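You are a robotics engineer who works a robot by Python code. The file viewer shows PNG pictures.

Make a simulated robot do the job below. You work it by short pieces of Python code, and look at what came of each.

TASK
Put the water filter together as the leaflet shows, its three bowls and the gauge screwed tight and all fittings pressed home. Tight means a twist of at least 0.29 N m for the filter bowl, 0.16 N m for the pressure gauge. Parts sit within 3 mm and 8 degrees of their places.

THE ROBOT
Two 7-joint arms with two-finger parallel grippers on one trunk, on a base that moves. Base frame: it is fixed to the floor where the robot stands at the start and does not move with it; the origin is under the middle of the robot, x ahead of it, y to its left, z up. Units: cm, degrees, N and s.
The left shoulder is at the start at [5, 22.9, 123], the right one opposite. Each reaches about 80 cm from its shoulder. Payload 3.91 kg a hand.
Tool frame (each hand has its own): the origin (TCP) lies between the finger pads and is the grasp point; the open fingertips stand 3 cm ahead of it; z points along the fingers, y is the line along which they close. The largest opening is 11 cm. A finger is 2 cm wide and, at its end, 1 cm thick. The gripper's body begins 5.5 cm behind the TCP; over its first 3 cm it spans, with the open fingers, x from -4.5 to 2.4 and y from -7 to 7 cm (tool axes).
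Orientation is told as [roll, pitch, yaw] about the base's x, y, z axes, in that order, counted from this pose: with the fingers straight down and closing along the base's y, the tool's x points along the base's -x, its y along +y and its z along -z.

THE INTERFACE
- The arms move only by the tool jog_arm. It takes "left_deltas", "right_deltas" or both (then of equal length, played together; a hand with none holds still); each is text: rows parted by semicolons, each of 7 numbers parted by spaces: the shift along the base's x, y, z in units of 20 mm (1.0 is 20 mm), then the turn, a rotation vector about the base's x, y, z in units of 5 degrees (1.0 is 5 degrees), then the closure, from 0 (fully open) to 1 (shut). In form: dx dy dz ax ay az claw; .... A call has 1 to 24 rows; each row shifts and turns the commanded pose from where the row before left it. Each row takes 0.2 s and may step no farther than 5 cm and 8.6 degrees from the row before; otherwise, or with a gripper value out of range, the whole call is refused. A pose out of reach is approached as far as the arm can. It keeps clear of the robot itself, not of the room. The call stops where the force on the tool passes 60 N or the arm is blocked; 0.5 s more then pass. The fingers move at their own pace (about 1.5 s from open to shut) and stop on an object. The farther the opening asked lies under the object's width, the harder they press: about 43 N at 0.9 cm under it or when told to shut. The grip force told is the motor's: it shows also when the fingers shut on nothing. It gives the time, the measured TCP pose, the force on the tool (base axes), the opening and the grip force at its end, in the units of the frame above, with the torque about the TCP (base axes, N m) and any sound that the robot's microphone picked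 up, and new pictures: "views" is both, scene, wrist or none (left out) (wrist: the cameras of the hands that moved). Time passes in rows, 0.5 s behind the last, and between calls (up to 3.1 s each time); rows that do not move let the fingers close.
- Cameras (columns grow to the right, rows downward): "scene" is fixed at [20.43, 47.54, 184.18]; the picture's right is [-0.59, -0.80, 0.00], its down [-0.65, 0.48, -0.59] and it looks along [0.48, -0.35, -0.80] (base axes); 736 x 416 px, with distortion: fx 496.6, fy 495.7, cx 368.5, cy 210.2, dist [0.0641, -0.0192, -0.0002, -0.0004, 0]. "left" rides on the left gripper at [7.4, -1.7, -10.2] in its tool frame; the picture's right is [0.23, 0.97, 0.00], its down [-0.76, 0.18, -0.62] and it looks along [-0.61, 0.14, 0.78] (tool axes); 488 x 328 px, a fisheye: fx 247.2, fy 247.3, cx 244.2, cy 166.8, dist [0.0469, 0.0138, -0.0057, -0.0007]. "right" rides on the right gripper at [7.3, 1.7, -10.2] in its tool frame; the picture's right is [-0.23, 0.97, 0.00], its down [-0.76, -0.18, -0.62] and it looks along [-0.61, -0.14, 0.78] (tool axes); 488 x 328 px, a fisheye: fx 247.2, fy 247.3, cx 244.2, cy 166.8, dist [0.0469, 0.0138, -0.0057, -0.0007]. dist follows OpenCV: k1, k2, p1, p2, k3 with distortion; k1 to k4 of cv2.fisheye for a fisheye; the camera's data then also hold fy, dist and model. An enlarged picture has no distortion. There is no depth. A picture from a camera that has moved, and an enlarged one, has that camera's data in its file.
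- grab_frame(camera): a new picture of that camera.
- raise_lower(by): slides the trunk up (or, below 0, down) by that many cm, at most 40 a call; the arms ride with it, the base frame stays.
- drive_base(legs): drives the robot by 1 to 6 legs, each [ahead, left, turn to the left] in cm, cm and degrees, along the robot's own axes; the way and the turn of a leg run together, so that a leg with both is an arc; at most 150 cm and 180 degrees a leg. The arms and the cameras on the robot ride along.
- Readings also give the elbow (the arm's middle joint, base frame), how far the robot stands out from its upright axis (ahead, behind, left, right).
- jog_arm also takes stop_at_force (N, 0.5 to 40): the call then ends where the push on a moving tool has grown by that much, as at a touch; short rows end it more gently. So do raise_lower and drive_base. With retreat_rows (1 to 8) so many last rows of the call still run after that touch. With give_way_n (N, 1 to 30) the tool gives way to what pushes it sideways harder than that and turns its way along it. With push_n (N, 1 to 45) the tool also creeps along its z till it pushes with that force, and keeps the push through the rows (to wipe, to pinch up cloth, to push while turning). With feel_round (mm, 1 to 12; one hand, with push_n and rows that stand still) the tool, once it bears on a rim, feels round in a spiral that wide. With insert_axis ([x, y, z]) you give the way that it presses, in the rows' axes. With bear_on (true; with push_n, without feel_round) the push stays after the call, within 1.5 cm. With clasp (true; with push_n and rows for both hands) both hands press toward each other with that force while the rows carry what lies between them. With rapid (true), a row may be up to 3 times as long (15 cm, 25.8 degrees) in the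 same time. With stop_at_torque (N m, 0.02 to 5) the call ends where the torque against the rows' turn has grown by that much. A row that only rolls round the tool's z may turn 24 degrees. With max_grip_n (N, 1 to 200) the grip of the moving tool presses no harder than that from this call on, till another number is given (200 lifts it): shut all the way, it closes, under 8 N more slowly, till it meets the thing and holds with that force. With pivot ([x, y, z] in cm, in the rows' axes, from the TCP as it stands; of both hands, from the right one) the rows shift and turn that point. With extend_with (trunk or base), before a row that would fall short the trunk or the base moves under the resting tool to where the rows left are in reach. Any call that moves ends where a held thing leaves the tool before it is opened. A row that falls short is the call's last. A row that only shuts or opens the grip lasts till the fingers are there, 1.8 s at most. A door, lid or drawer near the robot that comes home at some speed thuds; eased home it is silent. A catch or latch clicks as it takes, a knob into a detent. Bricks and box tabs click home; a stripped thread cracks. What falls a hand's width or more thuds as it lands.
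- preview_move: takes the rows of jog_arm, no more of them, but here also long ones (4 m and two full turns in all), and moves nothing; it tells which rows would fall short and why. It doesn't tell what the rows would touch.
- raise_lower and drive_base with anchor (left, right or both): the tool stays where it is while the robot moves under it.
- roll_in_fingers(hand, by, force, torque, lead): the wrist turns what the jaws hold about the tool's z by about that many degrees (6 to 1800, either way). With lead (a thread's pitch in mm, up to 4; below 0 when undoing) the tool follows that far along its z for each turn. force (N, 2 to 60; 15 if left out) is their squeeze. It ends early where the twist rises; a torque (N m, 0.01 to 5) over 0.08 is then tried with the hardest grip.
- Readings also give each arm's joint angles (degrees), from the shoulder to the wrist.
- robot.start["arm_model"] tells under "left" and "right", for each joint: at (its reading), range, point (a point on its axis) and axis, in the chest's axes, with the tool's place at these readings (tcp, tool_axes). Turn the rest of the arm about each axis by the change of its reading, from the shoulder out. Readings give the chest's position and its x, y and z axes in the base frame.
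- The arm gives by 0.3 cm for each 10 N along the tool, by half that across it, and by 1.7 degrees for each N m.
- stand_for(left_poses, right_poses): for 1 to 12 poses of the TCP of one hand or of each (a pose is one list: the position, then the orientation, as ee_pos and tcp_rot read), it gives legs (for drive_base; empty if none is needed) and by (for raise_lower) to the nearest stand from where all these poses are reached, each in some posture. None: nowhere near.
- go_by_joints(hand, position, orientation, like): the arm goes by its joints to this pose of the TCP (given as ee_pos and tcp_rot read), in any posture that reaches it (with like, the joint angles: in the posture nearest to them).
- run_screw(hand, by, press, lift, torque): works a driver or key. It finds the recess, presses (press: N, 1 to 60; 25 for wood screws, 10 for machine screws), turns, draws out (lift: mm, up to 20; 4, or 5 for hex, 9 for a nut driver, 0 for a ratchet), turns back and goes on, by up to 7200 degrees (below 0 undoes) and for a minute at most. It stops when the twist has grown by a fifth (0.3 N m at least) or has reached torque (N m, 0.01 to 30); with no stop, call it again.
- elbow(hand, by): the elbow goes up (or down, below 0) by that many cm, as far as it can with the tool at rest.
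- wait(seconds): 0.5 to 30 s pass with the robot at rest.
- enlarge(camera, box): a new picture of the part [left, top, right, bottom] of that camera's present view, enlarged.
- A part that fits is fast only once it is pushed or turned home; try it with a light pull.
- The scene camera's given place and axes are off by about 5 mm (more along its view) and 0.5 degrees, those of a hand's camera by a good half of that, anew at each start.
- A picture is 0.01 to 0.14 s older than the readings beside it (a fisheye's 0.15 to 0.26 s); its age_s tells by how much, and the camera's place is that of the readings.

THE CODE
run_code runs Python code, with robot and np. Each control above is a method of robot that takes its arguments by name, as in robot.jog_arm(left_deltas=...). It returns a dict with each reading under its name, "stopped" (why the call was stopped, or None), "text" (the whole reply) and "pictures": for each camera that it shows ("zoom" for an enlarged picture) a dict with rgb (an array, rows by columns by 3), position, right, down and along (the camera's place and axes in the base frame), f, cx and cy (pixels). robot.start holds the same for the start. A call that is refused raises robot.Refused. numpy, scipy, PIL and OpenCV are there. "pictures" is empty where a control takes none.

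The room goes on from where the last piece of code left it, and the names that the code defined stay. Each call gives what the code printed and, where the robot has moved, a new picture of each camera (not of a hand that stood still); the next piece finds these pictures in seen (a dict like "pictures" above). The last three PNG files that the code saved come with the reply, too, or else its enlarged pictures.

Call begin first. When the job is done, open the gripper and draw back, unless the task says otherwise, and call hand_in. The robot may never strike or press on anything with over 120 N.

Request:
begin()

```text
The code runs in /workdir/runs/start0.
t: 0.0
left_ee_pos: [30.71, 17.4, 116.75]
left_tcp_rot: [-0.1, 0.0, 0.1]
left_ft_force: [-0.9, -0.4, -0.6]
left_moment: [0.01, 0.01, -0.02]
left_width: 10.98
left_gripper_force: 0.0
left_joint angles: [114.7, 52.5, -87.9, 130.4, 115.6, -96.4, 79.7]
left_elbow: [23.67, 46.5, 132.05]
right_ee_pos: [40.01, -11.54, 114.36]
right_tcp_rot: [0.0, 0.0, -0.1]
right_ft_force: [0.8, 0.0, 0.3]
right_moment: [-0.04, 0.01, 0.01]
right_width: 11.01
right_gripper_force: 0.1
right_joint angles: [97.3, 36.1, -79.3, 110.3, -79.1, 101.8, -104.0]
right_elbow: [30.99, -39.77, 126.91]
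trunk travel left (down, up): [-45.0, 5.3]
robot x, y, heading: [-0.06, 0.05, -0.1]
stands out: [44.5, 29.5, 52.2, 45.8]
chest position: [-0.03, 0.15, 122.96]
chest axes: [[1.0, 0.0, 0.0], [0.0, 1.0, 0.0], [0.0, 0.0, 1.0]]
at 0 s; pictures: scene, right, left
```

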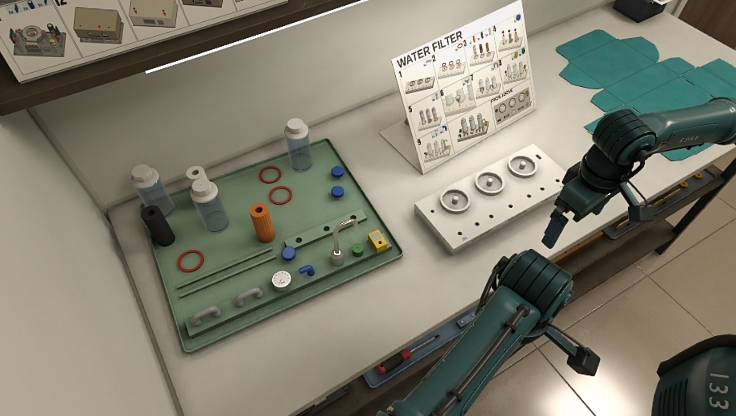

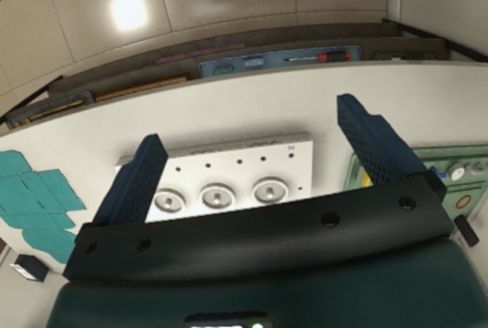

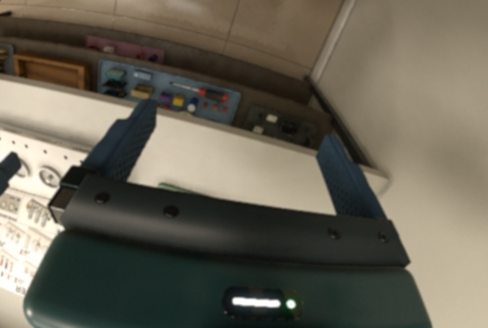

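```python
from PIL import Image
import cv2
def save(name, rgb):
    Image.fromarray(np.asarray(rgb).astype(np.uint8)).save(name)
r=robot.enlarge(camera="scene", box=[385,0,545,180])
z=r['pictures']['zoom']; print(z['rgb'].shape, r['text']); save('leaf.png', z['rgb'])
r=robot.enlarge(camera="scene", box=[120,110,410,360])
z=r['pictures']['zoom']; print(z['rgb'].shape); save('tray.png', z['rgb'])
r=robot.enlarge(camera="scene", box=[405,135,575,265])
z=r['pictures']['zoom']; print(z['rgb'].shape); save('mani.png', z['rgb'])
print(robot.start.keys()); print(robot.start['arm_model'])
```

```text
(416, 736, 3) 2.33 times; it has an f, cx and cy of its own
(416, 736, 3)
(416, 736, 3)
dict_keys(['stopped', 'text', 't', 'left_ee_pos', 'left_tcp_rot', 'left_ft_force', 'left_moment', 'left_width', 'left_gripper_force', 'left_joint angles', 'left_elbow', 'right_ee_pos', 'right_tcp_rot', 'right_ft_force', 'right_moment', 'right_width', 'right_gripper_force', 'right_joint angles', 'right_elbow', 'trunk travel left (down, up)', 'robot x, y, heading', 'stands out', 'chest position', 'chest axes', 'pictures', 'arm_model'])
{'left': {'at': [114.66, 52.46, -87.92, 130.36, 115.63, -96.43, 79.68], 'range': [[-66.0, 170.0], [-23.0, 147.0], [-147.0, 147.0], [2.0, 144.0], [-164.0, 164.0], [-115.0, 115.0], [-172.0, 172.0]], 'point': [[5.0, 16.46, 0.0], [5.0, 22.9, 0.0], [10.15, 30.27, 2.36], [23.58, 46.26, 8.61], [27.05, 37.3, 10.55], [30.69, 17.36, 12.84], [30.69, 17.36, 7.34]], 'axis': [[0.0, -1.0, 0.0], [-0.4173, 0.0, 0.9088], [-0.5537, -0.793, -0.2542], [0.4431, -0.0221, -0.8962], [-0.1786, 0.9775, -0.1124], [-0.9837, -0.1797, 0.0007], [0.0006, 0.0005, 1.0]], 'slides': [False, False, False, False, False, False, False], 'tcp': [30.68, 17.35, -6.16], 'tool_axes': [[-1.0, -0.0005, 0.0006], [-0.0005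, 1.0, -0.0005], [-0.0006, -0.0005, -1.0]]}, 'right': {'at': [97.3, 36.06, -79.28, 110.26, -79.1, 101.82, -103.99], 'range': [[-66.0, 170.0], [-23.0, 147.0], [-147.0, 147.0], [2.0, 144.0], [-164.0, 164.0], [-115.0, 115.0], [-172.0, 172.0]], 'point': [[5.0, -16.46, 0.0], [5.0, -22.9, 0.0], [12.46, -28.37, 0.96], [30.96, -39.56, 3.7], [35.13, -31.0, 6.06], [39.99, -11.64, 10.27], [40.0, -11.63, 4.77]], 'axis': [[0.0, -1.0, 0.0], [0.1271, 0.0, -0.9919], [0.8019, -0.5886, 0.1028], [-0.2335, -0.1504, 0.9606], [0.2383, 0.949, 0.2065], [-0.9699, 0.2437, -0.0007], [0.0012, 0.0015, -1.0]], 'slides': [False, False, False, False, False, False, False], 'tcp': [40.01, -11.61, -8.73], 'tool_axes': [[-1.0, 0.0019, -0.0012], [0.0019, 1.0, 0.0015], [0.0012, 0.0015, -1.0]]}}
at 0 s; pictures: leaf.png, tray.png, mani.png
```

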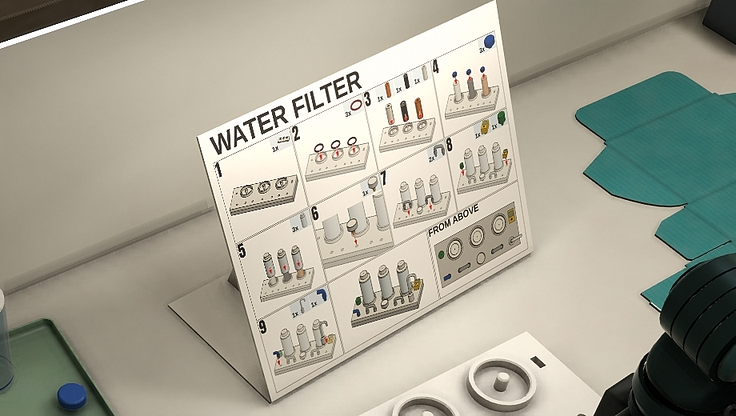

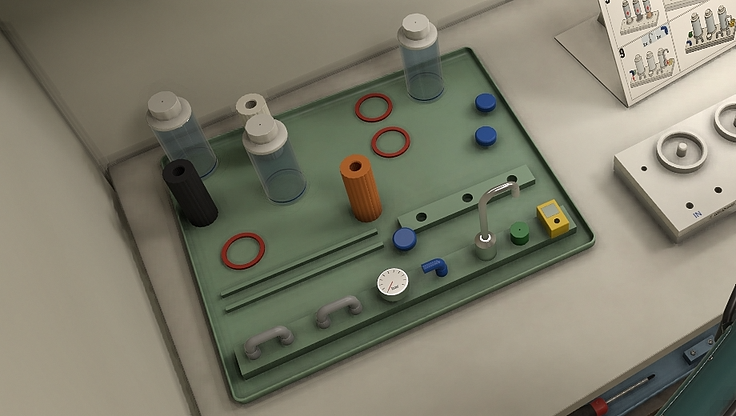

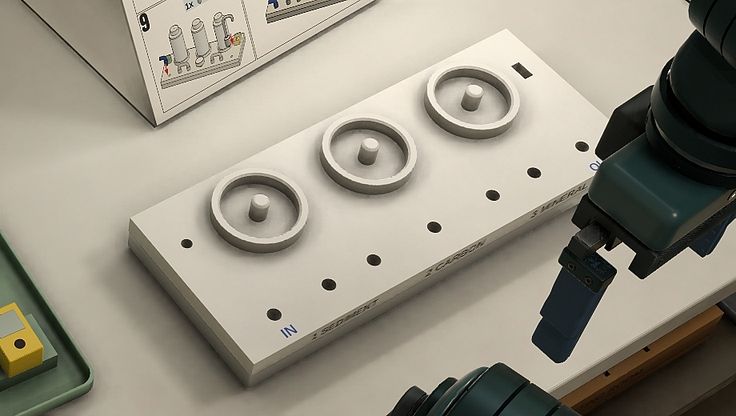

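```python
def zoom(cam, box, name=None):
    r=robot.enlarge(camera=cam, box=list(box))
    z=r['pictures']['zoom']
    if name: save(name, z['rgb'])
    return z
z=zoom('scene',[395,45,480,105],'a.png')
z=zoom('scene',[450,12,535,85],'b.png')
z=zoom('scene',[402,90,482,170],'c.png')
```

```text
at 0 s; pictures: a.png, b.png, c.png
```

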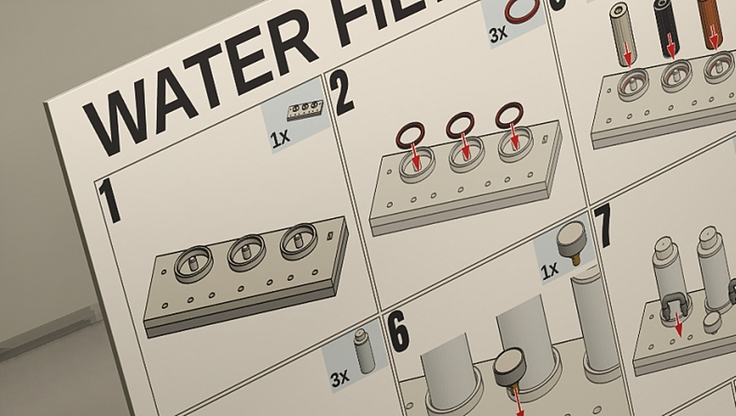

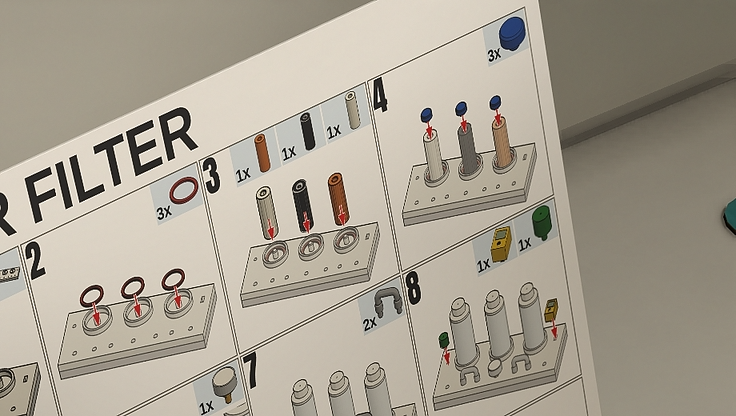

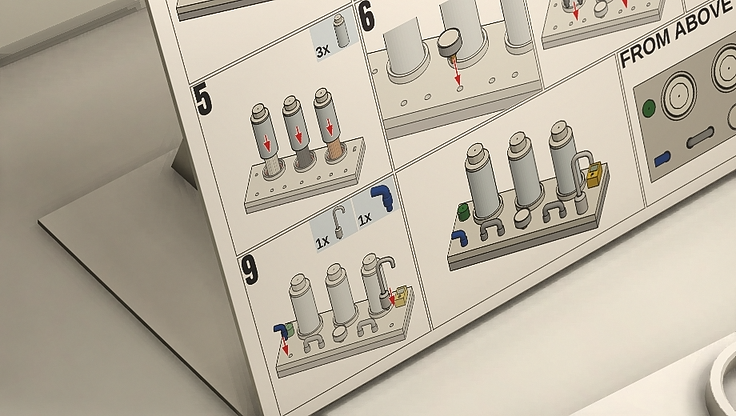

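```python
z=zoom('scene',[460,45,540,110],'a.png')
z=zoom('scene',[480,80,545,135],'b.png')
z=zoom('scene',[445,100,505,150],'c.png')
```

```text
at 0 s; pictures: a.png, b.png, c.png
```

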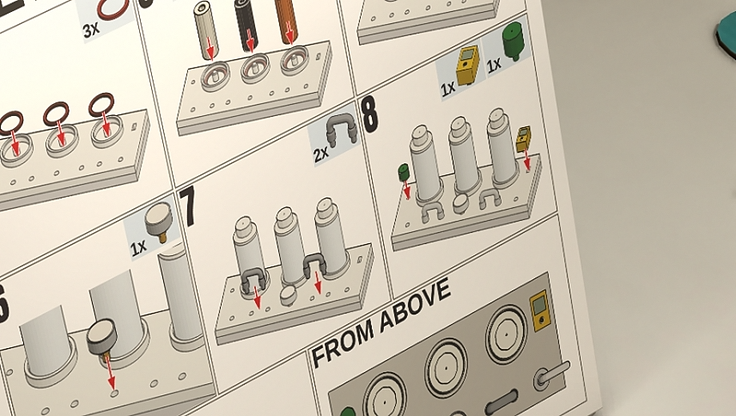

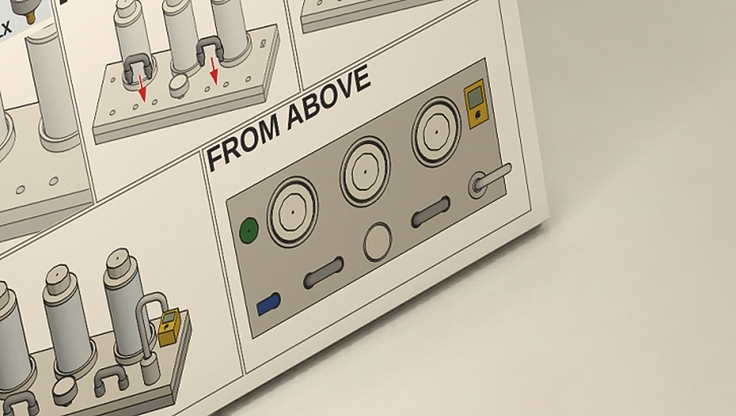

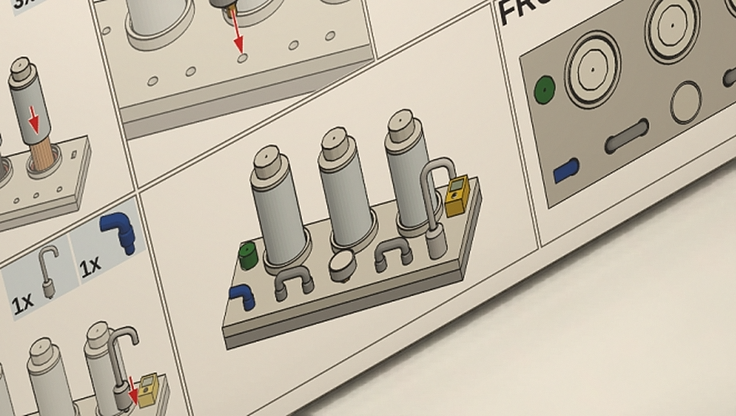

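```python
for k,p in robot.start['pictures'].items():
    print(k,{a:(b if a!='rgb' else b.shape) for a,b in p.items()})
print({a:(b if a!='rgb' else b.shape) for a,b in z.items()})
z=zoom('scene',[175,255,300,345],'a.png')
z=zoom('scene',[270,200,400,295],'b.png')
z=zoom('scene',[125,150,285,260],'c.png')
```

```text
scene {'position': array([ 20.43,  47.54, 184.18]), 'right': array([-0.595 , -0.8037,  0.    ]), 'down': array([-0.6466,  0.4787, -0.5939]), 'along': array([ 0.4773, -0.3534, -0.8045]), 'f': 496.6, 'cx': 368.5, 'cy': 210.2, 'fy': 495.7, 'dist': array([ 0.0641, -0.0192, -0.0002, -0.0004,  0.    ]), 'model': 'radial', 'age_s': 0.022, 'rgb': (416, 736, 3)}
right {'position': array([ 32.63,  -9.83, 124.5 ]), 'right': array([0.2297, 0.9733, 0.001 ]), 'down': array([ 0.7608, -0.1802,  0.6233]), 'along': array([ 0.6069, -0.1424, -0.782 ]), 'f': 247.2, 'cx': 244.2, 'cy': 166.8, 'fy': 247.3, 'dist': array([ 0.0469,  0.0138, -0.0057, -0.0007]), 'model': 'fisheye', 'age_s': 0.181, 'rgb': (328, 488, 3)}
left {'position': array([ 23.38,  15.59, 127.06]), 'right': array([-0.2275,  0.9737, -0.001 ]), 'down': array([0.7627, 0.1789, 0.6215]), 'along': array([ 0.6053,  0.1407, -0.7834]), 'f': 247.2, 'cx': 244.2, 'cy': 166.8, 'fy': 247.3, 'dist': array([ 0.0469,  0.0138, -0.0057, -0.0007]), 'model': 'fisheye', 'age_s': 0.169, 'rgb': (328, 488, 3)}
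{'position': array([ 20.43,  47.54, 184.18]), 'right': array([-0.595 , -0.8037,  0.    ]), 'down': array([-0.6466,  0.4787, -0.5939]), 'along': array([ 0.4773, -0.3534, -0.8045]), 'f': 4139.0, 'cx': -515.5, 'cy': 916.1, 'age_s': 0.022, 'rgb': (416, 736, 3)}
at 0 s; pictures: a.png, b.png, c.png
```

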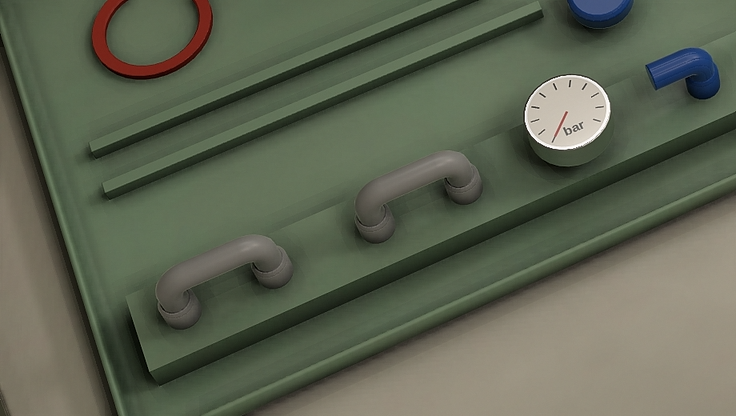

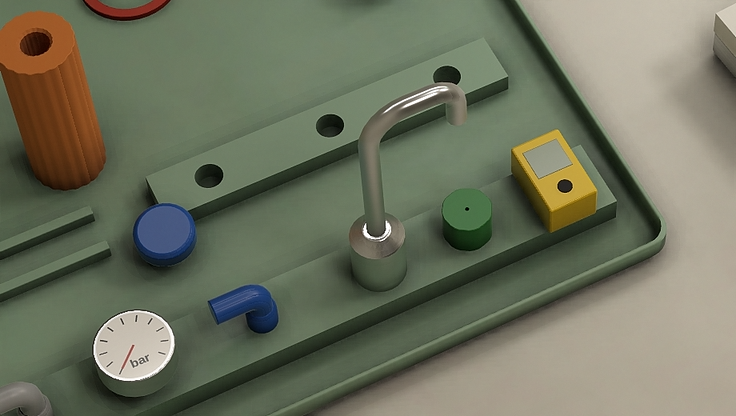

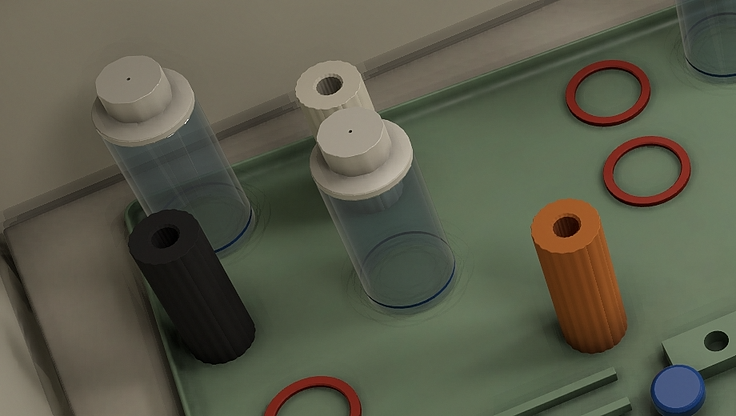

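```python
from scipy.spatial.transform import Rotation as Rot
def ray(p, u, v):
    f=p['f']; fy=p.get('fy',f)
    K=np.array([[f,0,p['cx']],[0,fy,p['cy']],[0,0,1.]])
    pt=np.array([[[u,v]]],float)
    m=p.get('model')
    if m=='fisheye':
        xd=(u-p['cx'])/f; yd=(v-p['cy'])/fy
        td=np.hypot(xd,yd); k=p['dist']; t=td
        for _ in range(20):
            t=td/(1+k[0]*t**2+k[1]*t**4+k[2]*t**6+k[3]*t**8)
        s=np.sin(t)/td if td>1e-9 else 1
        d=np.array([xd*s,yd*s,np.cos(t)])
    elif m=='radial':
        x,y=cv2.undistortPoints(pt,K,np.array(p['dist']))[0,0]; d=np.array([x,y,1])
    else:
        d=np.array([(u-p['cx'])/f,(v-p['cy'])/fy,1])
    w=d[0]*np.array(p['right'])+d[1]*np.array(p['down'])+d[2]*np.array(p['along'])
    return np.array(p['position'],float), w/np.linalg.norm(w)
def onz(p,u,v,zz):
    o,d=ray(p,u,v); return o+d*(zz-o[2])/d[2]
def proj(p,X):
    X=np.atleast_2d(np.array(X,float))-p['position']
    M=np.array([p['right'],p['down'],p['along']]).T
    c=np.linalg.solve(M,X.T).T
    f=p['f']; fy=p.get('fy',f); m=p.get('model')
    if m=='fisheye':
        rr=np.hypot(c[:,0],c[:,1]); t=np.arctan2(rr,c[:,2]); k=p['dist']
        td=t*(1+k[0]*t**2+k[1]*t**4+k[2]*t**6+k[3]*t**8)
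        x=c[:,0]/rr*td; y=c[:,1]/rr*td
    else:
        x=c[:,0]/c[:,2]; y=c[:,1]/c[:,2]
        if m=='radial':
            k=p['dist']; r2=x*x+y*y; g=1+k[0]*r2+k[1]*r2*r2+k[4]*r2**3
            x,y=x*g+2*k[2]*x*y+k[3]*(r2+2*x*x), y*g+k[2]*(r2+2*y*y)+2*k[3]*x*y
    return np.c_[x*f+p['cx'],y*fy+p['cy']].squeeze()
def tri(obs):
    A=np.zeros((3,3)); b=np.zeros(3); rs=[]
    for p,u,v in obs:
        o,d=ray(p,u,v); M=np.eye(3)-np.outer(d,d); A+=M; b+=M@o; rs.append((o,d))
    X=np.linalg.solve(A,b)
    return X,[float(np.linalg.norm(np.cross(X-o,d))) for o,d in rs]
np.set_printoptions(precision=2,suppress=True,linewidth=150)
zm=zoom('scene',[405,135,575,265],'a.png')
zr=zoom('right',[130,120,330,230],'b.png')
S=robot.start['pictures']
for a,b in [((455,199),(270,192)),((489,182),(217,198)),((522,165),(169,202))]:
    print(tri([(S['scene'],*a),(S['right'],*b)]))
```

```text
(array([ 66.82, -12.63,  89.81]), [0.05953003642101849, 0.059530036421016466])
(array([ 65.96, -23.17,  89.7 ]), [0.22707318752024055, 0.2270731875202122])
(array([ 64.8 , -33.39,  90.  ]), [0.137668224924103, 0.13766822492411682])
at 0 s; pictures: a.png, b.png
```

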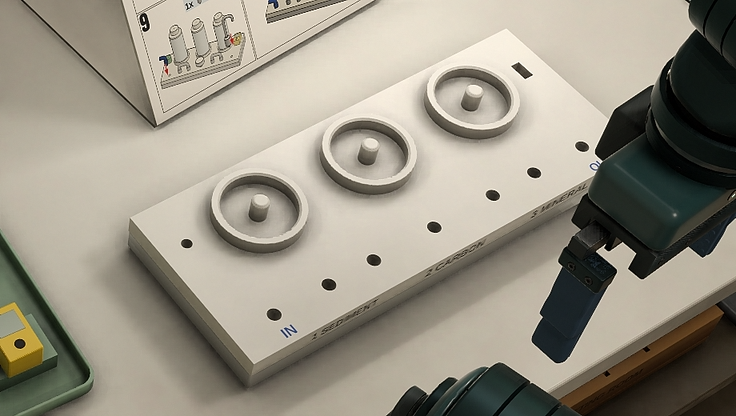

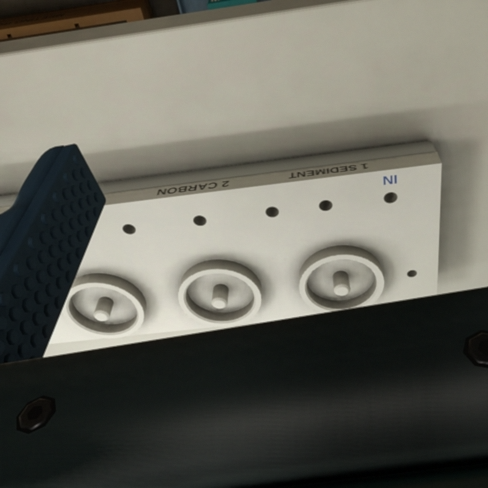

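```python
for n,a,b in [('IN',(274,314),(390,198)),('h2',(329,284),(325,205)),('h3',(374,260),(272,212)),('g',(434,227),(199,220)),('h5',(492,195),(129,229)),('green',(187,243),(412,273)),('post1',(259,201),(342,290)),('post2',(368,144),(220,303)),('post3',(473,91),(103,316)),('corner',(251,364),(441,163)),('cornerb',(249,388),(433,142))]:
    print(n,tri([(zm,*a),(zr,*b)]))
sc=S['scene']
for n,uv,zz in [('ring1',(190,261),85),('ring2',(270,175),85),('ring3',(280,195),85),('cap1',(337,171),86),('cap2',(337,191),86),('cap3',(289,253),86),('orange',(265,236),85),('black',(164,240),85),('bowl1',(160,208),85),('bowl2',(216,222),85),('bowl3',(301,162),85),('U1',(205,318),88),('U2',(248,297),88),('gauge',(281,279),90),('elbow',(310,272),87),('tap',(338,259),87),('green',(358,251),88),('yellow',(378,241),88),('trayNL',(186,353),85),('trayNR',(403,256),85),('trayFR',(328,139),85),('tabledge',(330,393),84),('tabledge',(600,234),84),('wallcorner',(108,212),84),('wall',(380,100),84),('leafL',(423,175),84),('leafR',(537,110),84)]:
    print(n,onz(sc,*uv,zz))
```

```text
IN (array([59.38, -7.4 , 89.01]), [0.266273424378251, 0.26627342437823215])
h2 (array([ 58.91, -12.44,  89.  ]), [0.249516034815588, 0.24951603481559542])
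h3 (array([ 58.49, -16.6 ,  89.12]), [0.29602438142849646, 0.29602438142850873])
g (array([ 58.01, -22.47,  89.03]), [0.29264023304049064, 0.292640233040509])
h5 (array([ 57.42, -28.12,  89.27]), [0.3134665659982302, 0.313466565998232])
green (array([67.82, -6.46, 89.11]), [0.21601903859398425, 0.2160190385939913])
post1 (array([ 66.83, -12.52,  90.67]), [0.2672600123462958, 0.26726001234629015])
post2 (array([ 65.89, -22.97,  90.76]), [0.27620401394963784, 0.2762040139496295])
post3 (array([ 64.53, -32.99,  91.39]), [0.290806581895516, 0.2908065818955367])
corner (array([57.3 , -3.32, 88.69]), [0.22483917719169788, 0.22483917719170238])
cornerb (array([57.  , -3.32, 85.97]), [0.2999405095526986, 0.29994050955271945])
ring1 [91.94 45.43 85.  ]
ring2 [103.78  17.83  85.  ]
ring3 [96.47 19.14 85.  ]
cap1 [93.8   3.44 86.  ]
cap2 [88.28  7.22 86.  ]
cap3 [79.71 26.45 86.  ]
orange [87.79 28.36 85.  ]
black [100.88  47.84  85.  ]
bowl1 [110.37  44.85  85.  ]
bowl2 [98.41 35.81 85.  ]
bowl3 [102.86   8.92  85.  ]
U1 [75.3  48.76 88.  ]
U2 [74.27 39.47 88.  ]
gauge [72.72 32.03 90.  ]
elbow [72.07 25.49 87.  ]
tap [71.13 18.6  87.  ]
green [69.65 14.06 88.  ]
yellow [69.1   8.78 88.  ]
trayNL [72.31 55.11 85.  ]
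trayNR [63.86  5.41 85.  ]
trayFR [105.69  -1.63  85.  ]
tabledge [48.53 36.11 84.  ]
tabledge [ 41.2  -36.77  84.  ]
wallcorner [117.56  55.38  84.  ]
wall [110.77 -23.63  84.  ]
leafL [ 80.6  -14.94  84.  ]
leafR [ 79.86 -57.61  84.  ]
at 0 s; pictures: none, as the robot has not moved
```

```python
for pos,ori in [([107,45,100],[0,0,0]),([107,45,100],[0,-45,0]),([107,45,100],[0,-90,0]),([102,18,87],[0,0,0]),([102,18,87],[0,-30,0]),([66,-23,100],[0,0,0])]:
    try:
        r=robot.stand_for(left_poses=[pos+ori]); print(pos,ori,r['text'] if r else r)
    except Exception as e: print(e)
for uv in [(108,212),(140,300),(185,416),(28,110)]:
    print(onz(sc,*uv,86))
for uv in [(300,412),(400,352),(600,234),(730,155)]:
    print('edge',onz(sc,*uv,86))
z=zoom('right',[0,0,488,140],'a.png')
z=zoom('left',[0,0,488,200],'b.png')
z=zoom('scene',[500,200,736,416],'c.png')
```

```text
[107, 45, 100] [0, 0, 0] legs: None
by: None
[107, 45, 100] [0, -45, 0] legs: [[15.0, 30.0, 0.0], [0.0, 0.0, -60.0]]
by: -10.0
[107, 45, 100] [0, -90, 0] legs: [[15.0, 30.0, 0.0], [0.0, 0.0, -60.0]]
by: -20.0
[102, 18, 87] [0, 0, 0] legs: None
by: None
[102, 18, 87] [0, -30, 0] legs: [[15.0, 7.5, 0.0], [0.0, 0.0, -60.0]]
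by: -20.0
[66, -23, 100] [0, 0, 0] legs: [[15.0, -30.0, 0.0]]
by: 0.0
[115.62  55.23  86.  ]
[88.53 57.95 86.  ]
[60.71 60.08 86.  ]
[163.42  60.22  86.  ]
edge [48.47 42.74 86.  ]
edge [46.22 20.52 86.  ]
edge [ 40.78 -35.09  86.  ]
edge [ 37.09 -81.77  86.  ]
at 0 s; pictures: scene, a.png, b.png, c.png
```

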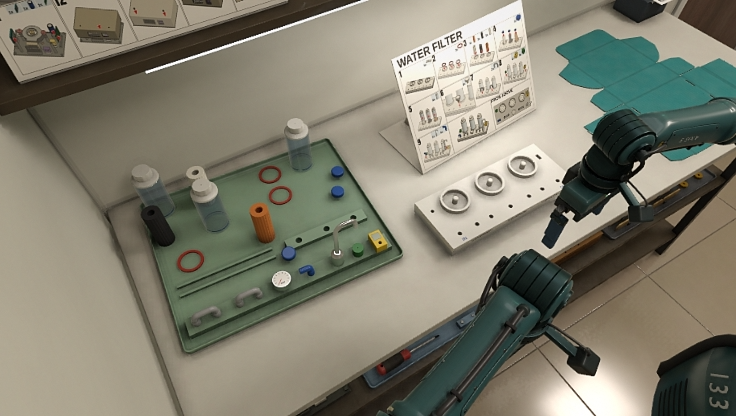

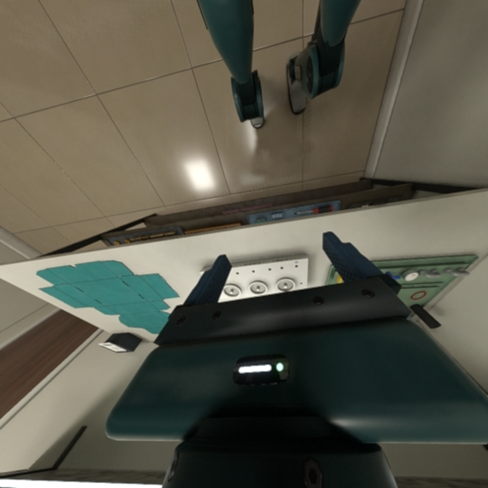

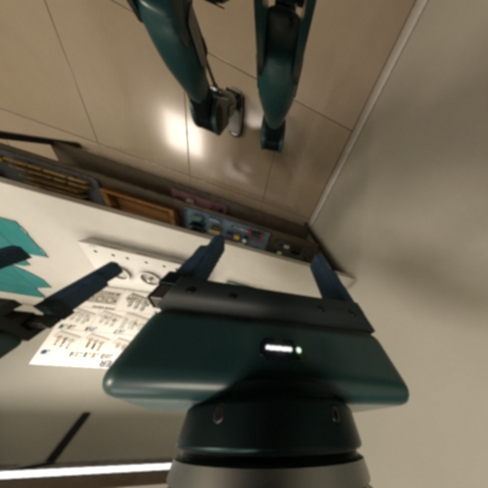

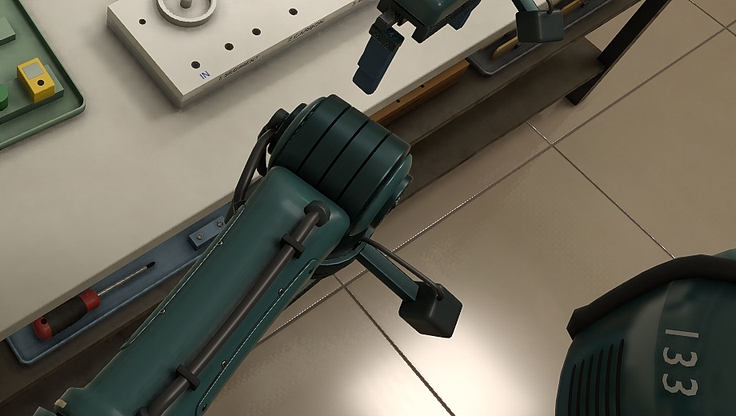

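```python
import time
zl=zoom('left',[0,0,488,200]); zr2=zoom('right',[0,0,488,140])
ang=np.radians(-5.6); ex=np.array([np.cos(ang),np.sin(ang),0]); ey=np.array([-np.sin(ang),np.cos(ang),0])
def line2(o1,o2):
    (a,d),(b,e)=o1,o2
    A=np.array([[d@ex,-e@ex],[d[2],-e[2]]]); t=np.linalg.solve(A,[(b-a)@ex,(b-a)[2]])
    return a+t[0]*d, b+t[1]*e
print('strip',line2(ray(sc,200,54),ray(zl,100,470)))
print('strip',line2(ray(sc,200,54),ray(zr2,100,486)))
for n,a,b in [('ankleL',(272,135),(322,75)),('toeL',(236,132),(297,112)),('toeL2',(272,150),(300,112))]:
    print(n,tri([(zl,*a),(zr2,*b)]))
print(onz(zr2,297,112,2),onz(zr2,257,127,2),onz(zl,236,134,2),onz(zl,272,150,2))
z=zoom('left',[100,0,400,60],'a.png')
z=zoom('right',[150,0,400,60],'b.png')
```

```text
strip (array([ 92.96,  28.27, 132.96]), array([ 88.97, -12.41, 132.96]))
strip (array([ 92.69,  28.35, 133.15]), array([ 83.39, -66.52, 133.15]))
ankleL (array([11.64, 12.86, 48.55]), [0.02325050009633894, 0.023250500096343364])
toeL (array([17.89,  1.12, 60.7 ]), [2.278413864793882, 2.278413864793879])
toeL2 (array([11.58, 12.63,  9.79]), [1.0476094742157964, 1.0476094742157882])
[ 8.69 11.91  2.  ] [  8.96 -13.95   2.  ] [  9.72 -12.59   2.  ] [11.81 12.91  2.  ]
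at 0 s; pictures: a.png, b.png
```

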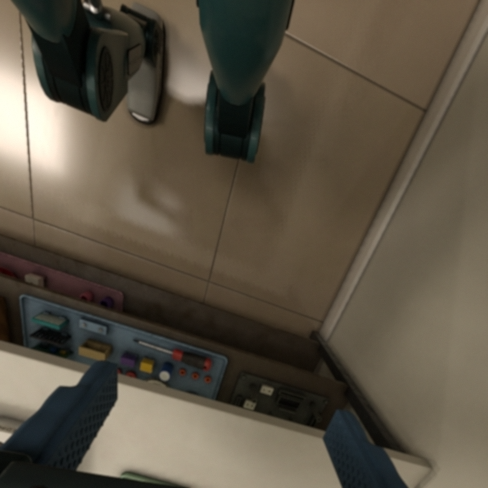

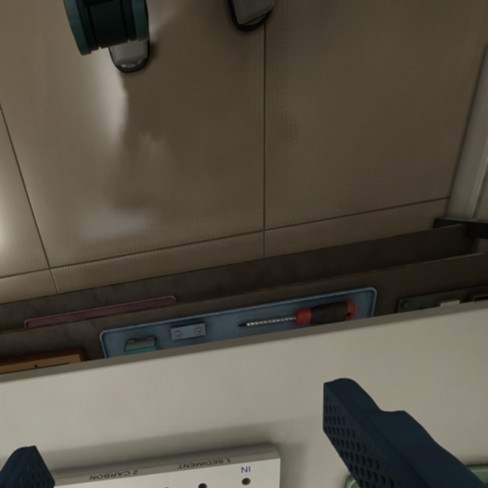

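```python
r=robot.drive_base(legs=[[0,0,-75]])
print(r['text'])
c,s=np.cos(np.radians(-75)),np.sin(np.radians(-75))
d=np.array([15,8.]); 
r=robot.drive_base(legs=[[float(c*d[0]+s*d[1]),float(-s*d[0]+c*d[1]),0]])
print(r['text'])
```

```text
t: 3.7
left_ee_pos: [24.34, -25.54, 116.76]
left_tcp_rot: [0.0, 0.0, -75.8]
left_ft_force: [0.1, -0.2, 0.3]
left_moment: [-0.01, -0.02, 0.01]
left_width: 10.98
left_gripper_force: 0.0
left_joint angles: [114.7, 52.4, -87.9, 130.4, 115.6, -96.4, 79.7]
left_elbow: [50.51, -11.6, 131.43]
right_ee_pos: [-1.45, -41.56, 114.39]
right_tcp_rot: [0.2, -0.1, -76.0]
right_ft_force: [0.1, -0.6, 0.9]
right_moment: [-0.01, 0.01, 0.0]
right_width: 11.01
right_gripper_force: 0.0
right_joint angles: [97.3, 36.1, -79.3, 110.3, -79.1, 101.8, -104.0]
right_elbow: [-30.84, -39.71, 126.61]
trunk travel left (down, up): [-45.0, 5.3]
robot x, y, heading: [0.04, 0.22, -75.8]
stands out: [44.5, 29.5, 52.2, 45.8]
chest position: [-0.0, 0.16, 122.96]
chest axes: [[0.2444, -0.9697, 0.0], [0.9697, 0.2444, -0.0003], [0.0002, 0.0001, 1.0]]
t: 6.1
left_ee_pos: [39.77, -17.56, 116.76]
left_tcp_rot: [0.0, 0.0, -75.9]
left_ft_force: [0.7, 0.0, -0.3]
left_moment: [0.02, -0.01, 0.02]
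left_width: 10.98
left_gripper_force: 0.1
left_joint angles: [114.7, 52.5, -87.9, 130.4, 115.6, -96.4, 79.7]
left_elbow: [65.91, -3.66, 131.5]
right_ee_pos: [13.83, -33.61, 114.28]
right_tcp_rot: [0.2, -0.1, -76.1]
right_ft_force: [-0.1, 0.3, -0.1]
right_moment: [0.02, -0.02, -0.01]
right_width: 11.01
right_gripper_force: 0.1
right_joint angles: [97.3, 36.1, -79.3, 110.3, -79.1, 101.8, -104.0]
right_elbow: [-15.62, -31.19, 126.52]
trunk travel left (down, up): [-45.0, 5.3]
robot x, y, heading: [15.4, 8.29, -76.2]
stands out: [44.5, 29.5, 52.2, 45.8]
chest position: [15.59, 8.06, 123.03]
chest axes: [[0.2413, -0.9705, 0.0001], [0.9705, 0.2413, -0.0003], [0.0003, 0.0001, 1.0]]
at 6 s; pictures: scene, right, left
```

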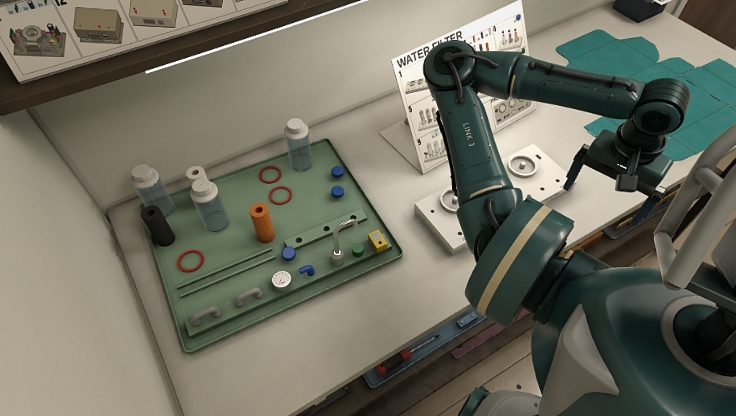

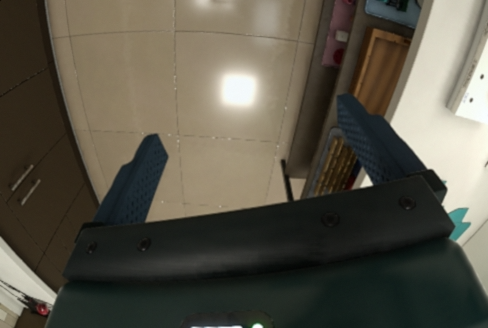

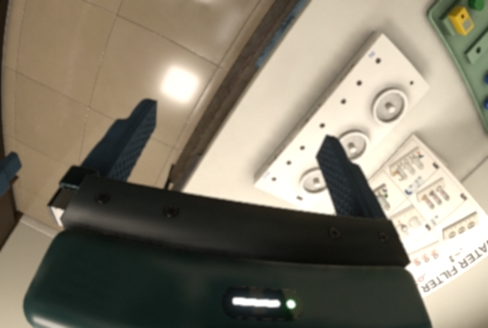

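```python
R0=np.diag([-1.,1,-1])
def Rof(rpy): return Rot.from_euler('xyz',rpy,degrees=True).as_matrix()@R0
def rpyof(R): return Rot.from_matrix(R@R0.T).as_euler('xyz',degrees=True)
def Rz(a): return Rot.from_euler('z',a,degrees=True).as_matrix()
def Rl(yaw,lean=0):  # lean>0: fingers point forward along the yaw direction (away from the camera)
    return Rof([0,-lean,yaw])
ST={'r':r,'claw':{'left':0.,'right':0.}}
def upd(r): ST['r']=r; return r
def pos(h='left'): return np.array(ST['r'][h+'_ee_pos'],float)
def rot(h='left'): return Rof(ST['r'][h+'_tcp_rot'])
def brief(r=None,h='left'):
    r=r or ST['r']
    print('t',r['t'],'p',r[h+'_ee_pos'],'rot',r[h+'_tcp_rot'],'F',r[h+'_ft_force'],'M',r[h+'_moment'],'w',r[h+'_width'],'g',r[h+'_gripper_force'],'stop:',r['stopped'])
    extra=[l for l in r['text'].split('\n') if not l.startswith(('t:','left_','right_','trunk travel','robot x','stands out','chest '))]
    if extra: print('   ',extra)
def rows_txt(rows): return '; '.join(' '.join('%.4f'%v for v in rw) for rw in rows)
def mkrows(dp,drv,claw,step=3.0,astep=7.0,n=None):
    dp=np.array(dp,float); drv=np.array(drv,float)
    n=n or max(1,int(np.ceil(max(np.linalg.norm(dp)/step,np.linalg.norm(drv)/astep))))
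    return [list(dp/n/2)+list(drv/n/5)+[claw] for _ in range(n)]
def jog(rows,h='left',**kw):
    r=None
    for i in range(0,len(rows),24):
        r=upd(robot.jog_arm(**{h+'_deltas':rows_txt(rows[i:i+24])},**kw))
        ST['claw'][h]=rows[min(i+23,len(rows)-1)][6]
        if r['stopped']: break
    return r
def delta(p,R,h='left'):
    dp=np.array(p,float)-pos(h)
    drv=np.zeros(3) if R is None else Rot.from_matrix(R@rot(h).T).as_rotvec(degrees=True)
    return dp,drv
def prev(p,R=None,h='left'):
    dp,drv=delta(p,R,h)
    r=robot.preview_move(**{h+'_deltas':rows_txt(mkrows(dp,drv,ST['claw'][h],n=12))})
    return r['text']
def goto(p,R=None,h='left',claw=None,step=3.0,astep=7.0,show=True,**kw):
    dp,drv=delta(p,R,h)
    r=jog(mkrows(dp,drv,ST['claw'][h] if claw is None else claw,step,astep),h,**kw)
    if show or r['stopped']: brief(r,h)
    return r
AM=robot.start['arm_model']
def fk(q,h='left',full=False):
    m=AM[h]; T=np.eye(4); pts=[]
    for i in range(7):
        a=np.array(m['axis'][i]); a=a/np.linalg.norm(a); p=np.array(m['point'][i])
        pts.append(T[:3,:3]@p+T[:3,3])
        Ri=Rot.from_rotvec(a*np.radians(q[i]-m['at'][i])).as_matrix()
        Ti=np.eye(4); Ti[:3,:3]=Ri; Ti[:3,3]=p-Ri@p; T=T@Ti
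    P=T[:3,:3]@np.array(m['tcp'])+T[:3,3]; R=T[:3,:3]@np.array(m['tool_axes']).T
    return (P,R,np.array(pts)) if full else (P,R)
from scipy.optimize import least_squares
def chest():
    return np.array(ST['r']['chest position']),np.array(ST['r']['chest axes']).T
def ik(p,R,q0=None,h='left',ch=None,w=0.002):
    cp,cR=ch or chest(); pl=cR.T@(np.array(p,float)-cp); Rl_=cR.T@R
    rg=np.array(AM[h]['range']); q0=np.array(ST['r'][h+'_joint angles'] if q0 is None else q0,float)
    def f(q):
        P,Rq=fk(q,h); return np.r_[P-pl,Rot.from_matrix(Rq@Rl_.T).as_rotvec()*20,(q-q0)*w]
    s=least_squares(f,np.clip(q0,rg[:,0]+3.1,rg[:,1]-3.1),bounds=(rg[:,0]+3,rg[:,1]-3))
    P,Rq,pts=fk(s.x,h,True)
    return s.x,np.linalg.norm(s.fun[:6]),(cR@pts.T).T+cp
P,Rq=fk(r['left_joint angles']); cp,cR=chest(); print(cR@P+cp,rpyof(cR@Rq))
for p,yaw in [([66,-23,105],-30),([66,-23,92],-30),([66,-23,92],-96),([66,-23,92],-6),([56,-38,95],-6),([66,-12,112],-6),([72,25,92],-6),([74,48,92],-6),([95,19,89.5],0),([102,18,89.5],0),([90,45,89.5],30)]:
    q,e,pts=ik(p,Rl(yaw)); print(p,yaw,q.round(),round(e,2),'elbow',pts[3])
print(prev([62,-15,110],Rl(-30)))
```

```text
[ 39.83 -17.53 116.89] [ -0.08  -0.06 -75.99]
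[66, -23, 105] -30 [ 102.   76. -102.  102.   93.  -89.   71.] 0.0 elbow [ 69.99   6.79 124.54]
[66, -23, 92] -30 [  88.   72. -110.   97.   87.  -69.   72.] 0.0 elbow [ 69.81   4.72 122.  ]
[66, -23, 92] -96 [  89.   72. -111.   97.   87.  -69.    6.] 0.0 elbow [ 69.81   4.68 122.07]
[66, -23, 92] -6 [  88.   72. -110.   97.   87.  -69.   96.] 0.0 elbow [ 69.81   4.73 121.97]
[56, -38, 95] -6 [  89.   42. -105.   76.   93.  -74.  103.] 0.0 elbow [ 63.72 -10.09 122.07]
[66, -12, 112] -6 [ 109.   95.  -92.  118.   97. -106.   94.] 0.0 elbow [ 69.03  16.75 122.75]
[72, 25, 92] -6 [  67.  144. -117.  109.   98.  -46.   27.] 0.0 elbow [ 52.69  35.27 131.61]
[74, 48, 92] -6 [  75.  144. -134.   64.  132.  -53.  -30.] 0.0 elbow [ 52.11  36.45 128.05]
[95, 19, 89.5] 0 [ 115.  106. -138.   40.  105.  -70.   10.] 0.01 elbow [ 66.81  21.88 118.52]
[102, 18, 89.5] 0 [ 21.  79. -84.   8. 152. -67.  -6.] 3.08 elbow [ 68.93  13.14 115.87]
[90, 45, 89.5] 30 [ 119.  118. -118.    8.   90.  -72.   -1.] 2.29 elbow [ 63.63  26.27 115.82]
every row is in reach
at 6 s; pictures: scene
```

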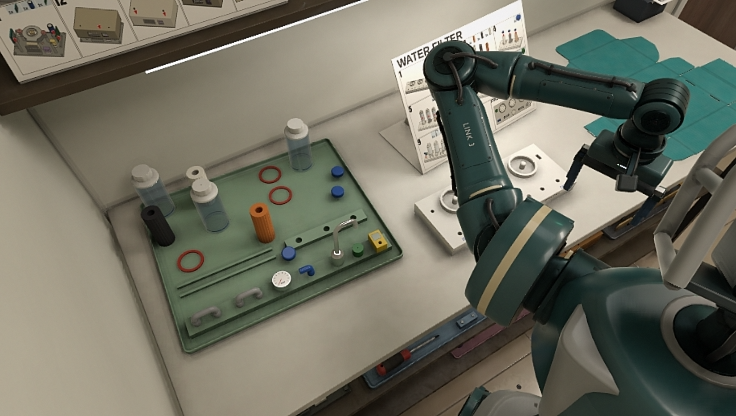

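```python
r=goto([56,-20,108],Rl(-6),views='wrist')
print(r['left_joint angles'],r['left_elbow'])
z=zoom('left',[100,20,390,200],'a.png')
print({a:(b if a!='rgb' else b.shape) for a,b in z.items()})
```

```text
t 8.7 p [56.01, -20.04, 108.05] rot [-0.2, 0.0, -5.9] F [-0.1, 1.1, 0.3] M [-0.03, 0.01, -0.02] w 10.98 g 0.1 stop: None
    ["left joints allow a turn about the tool's z of: [280.0, -50.0]"]
[105.3, 75.7, -99.6, 120.8, 95.8, -92.4, 115.1] [69.7, 6.92, 125.59]
{'position': array([ 48.58, -20.93, 118.3 ]), 'right': array([-0.12,  0.99, -0.  ]), 'down': array([0.78, 0.1 , 0.62]), 'along': array([ 0.62,  0.07, -0.78]), 'f': 332.6, 'cx': 242.1, 'cy': 342.5, 'age_s': 0.17, 'rgb': (488, 488, 3)}
at 9 s; pictures: scene, left, a.png
```

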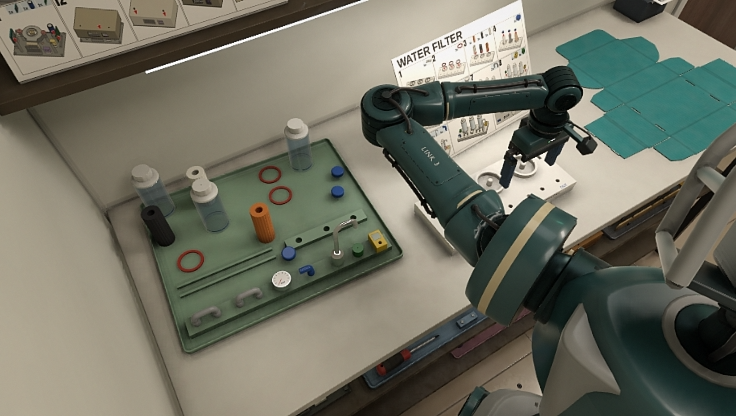

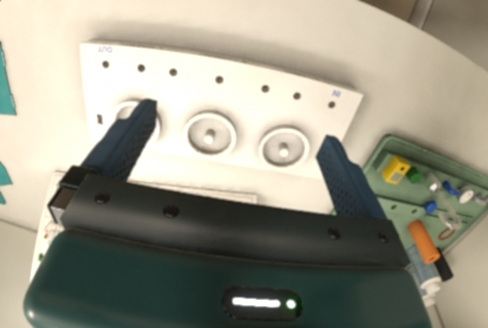

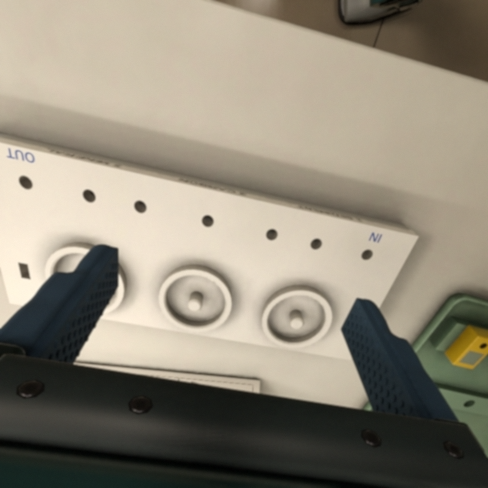

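```python
np.set_printoptions(precision=3,suppress=True,linewidth=150)
CAL={'left':np.zeros(6),'right':np.zeros(6),'scene':np.zeros(6)}
def corr(p,cam,d=None):
    d=CAL[cam] if d is None else d
    M=np.array([p['right'],p['down'],p['along']]).T
    U,_,Vt=np.linalg.svd(M); M=U@Vt
    M2=M@Rot.from_rotvec(d[3:],degrees=True).as_matrix()
    q=dict(p); q['position']=np.array(p['position'])+M@d[:3]; q['right'],q['down'],q['along']=M2.T; q['raw']=p.get('raw',p); q['cam']=cam
    return q
def frame(cam='left'):
    return corr(robot.grab_frame(camera=cam)['pictures'][cam],cam)
def zat(fr,X,half=40,name=None):
    cam=fr['cam']; u,v=proj(fr,X); H,W=fr['rgb'].shape[:2]
    hw=half*(736/416 if cam=='scene' else 1)
    l=int(np.clip(u-hw,0,W-2*hw)); t=int(np.clip(v-half,0,H-2*half))
    return corr(zoom(cam,[l,t,int(l+2*hw),int(t+2*half)],name),cam)
def gray(p): return cv2.cvtColor(np.ascontiguousarray(p['rgb']).astype(np.uint8),cv2.COLOR_RGB2GRAY).astype(float)
def findhole(z,X,rad=0.55,dbg=False):
    u,v=proj(z,X); H,W=z['rgb'].shape[:2]
    if not(0<u<W and 0<v<H): return None
    dist=np.dot(np.array(X)-z['position'],z['along']); rp=rad*z['f']/dist
    g=cv2.GaussianBlur(gray(z),(0,0),1.0)
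    yy,xx=np.mgrid[:H,:W]; m=np.hypot(xx-u,yy-v)<rp*3.5
    bg=np.percentile(g[m],70); lo=np.percentile(g[m],3)
    if bg-lo<50: return None
    b=((g<lo+(bg-lo)*0.62)).astype(np.uint8)
    cs,_=cv2.findContours(b,cv2.RETR_EXTERNAL,cv2.CHAIN_APPROX_NONE); best=None
    for c in cs:
        if len(c)<15: continue
        (cu,cv_),(a,bb),an=cv2.fitEllipse(c); A=cv2.contourArea(c)
        if not(0.55*rp<max(a,bb)/2<2.2*rp): continue
        if abs(A/(np.pi*a*bb/4)-1)>0.04: continue
        if c[:,0,0].min()<2 or c[:,0,1].min()<2 or c[:,0,0].max()>W-3 or c[:,0,1].max()>H-3: continue
        dd=np.hypot(cu-u,cv_-v)
        if dd<rp*3 and (best is None or dd<best[0]): best=(dd,cu,cv_,c[:,0,:].astype(float))
    return best and best[1:]
z0=corr(z,'left')
HO={}
for n,uv in dict(OUT=(26,182),h6=(89,196),h5=(140,207),g=(208,221),h3=(271,235),h2=(316,244),IN=(367,255)).items():
    HO[n]=onz(z0,*uv,89.0); print(n,HO[n])
HO['green']=np.array([67.8,-6.4,89.0])
OBS=[]
def gather():
    fr=frame('left'); got=[]
    for n,X in HO.items():
        u,v=proj(fr,X)
        if not(12<u<476 and 10<v<200): continue
        zz=zat(fr,X,40); h=findhole(zz,X)
        if h:
            raw={k:v for k,v in zz['raw'].items() if k!='rgb'}
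            OBS.append(dict(n=n,cam='left',p=raw,uv=h[:2],c=h[2],t=ST['r']['t'])); got.append(n)
    print(got); return zz
t0=time.time(); zz=gather(); print(time.time()-t0); save('a.png',zz['rgb'])
for o in OBS: print(o['n'],onz(o['p'],*o['uv'],89))
```

```text
OUT [ 57.369 -37.723  89.   ]
h6 [ 57.832 -32.788  89.   ]
h5 [ 58.196 -28.615  89.   ]
g [ 58.645 -22.798  89.   ]
h3 [ 59.175 -17.126  89.   ]
h2 [ 59.478 -12.918  89.   ]
IN [59.909 -7.946 89.   ]
['OUT', 'h6', 'h5', 'g', 'h3', 'h2', 'IN']
7.367314338684082
OUT [ 57.397 -37.773  89.   ]
h6 [ 57.804 -32.793  89.   ]
h5 [ 58.156 -28.603  89.   ]
g [ 58.624 -22.85   89.   ]
h3 [ 59.102 -17.099  89.   ]
h2 [ 59.449 -12.94   89.   ]
IN [59.862 -7.998 89.   ]
at 9 s; pictures: a.png
```

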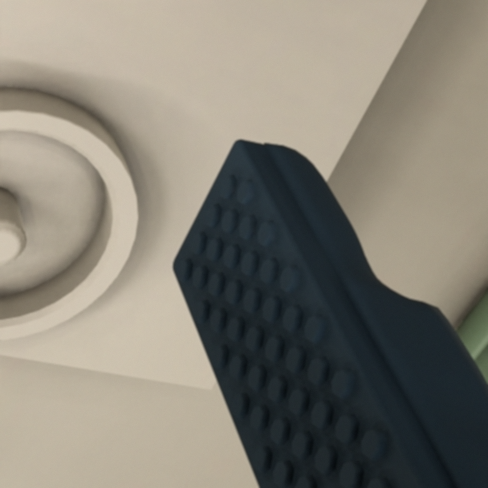

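```python
for p,R in [([56,-14,98],Rl(-6)),([56,-30,98],Rl(-20)),([58,-20,100],Rl(-60)),([59,-14,99],Rl(-96)),([60,-25,104],Rl(-140)),([61,-22,100],Rl(-186))]:
    r=goto(p,R,step=2.5,astep=7)
    if r['stopped']: break
    gather()
```

```text
t 10.3 p [55.95, -14.17, 98.0] rot [0.4, 0.1, -6.0] F [-0.7, -0.5, 0.0] M [0.02, 0.01, -0.01] w 10.98 g 0.1 stop: None
    ["left joints allow a turn about the tool's z of: [280.0, -50.0]"]
['OUT', 'h6', 'h5', 'h3', 'h2', 'IN', 'green']
t 12.2 p [56.03, -29.87, 98.03] rot [-0.1, 0.0, -20.3] F [-0.3, -0.3, 1.2] M [0.01, 0.0, 0.01] w 10.98 g 0.0 stop: None
    ["left joints allow a turn about the tool's z of: [270.0, -70.0]"]
['h6', 'h5', 'g', 'h3', 'h2', 'IN', 'green']
t 13.8 p [57.97, -19.91, 99.96] rot [-0.4, -0.1, -60.0] F [-0.8, 1.4, 0.3] M [0.0, 0.02, 0.0] w 10.98 g 0.0 stop: None
    ["left joints allow a turn about the tool's z of: [230.0, -110.0]"]
['h6', 'h5', 'g', 'h3', 'h2', 'green']
t 15.4 p [58.84, -14.18, 99.16] rot [0.1, 0.1, -96.0] F [0.1, 0.1, -0.2] M [0.01, 0.0, -0.01] w 10.98 g 0.1 stop: None
    ["left joints allow a turn about the tool's z of: [190.0, -150.0]"]
['g', 'h3', 'h2', 'IN', 'green']
t 17.3 p [60.26, -24.68, 103.74] rot [0.0, -0.3, -140.0] F [-0.5, -0.2, -1.1] M [0.03, -0.02, -0.01] w 10.98 g 0.1 stop: None
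    ["left joints allow a turn about the tool's z of: [140.0, -200.0]"]
['OUT', 'h6', 'h5', 'g', 'h3']
t 19.0 p [60.84, -22.22, 100.23] rot [0.2, 0.4, 174.0] F [-0.1, -0.3, 1.0] M [0.04, -0.02, 0.03] w 10.98 g 0.0 stop: None
    ["left joints allow a turn about the tool's z of: [90.0, -240.0]"]
['OUT', 'h5', 'g', 'h3', 'IN']
at 19 s; pictures: scene, left, 096_zoom.png, 097_zoom.png, 098_zoom.png
```

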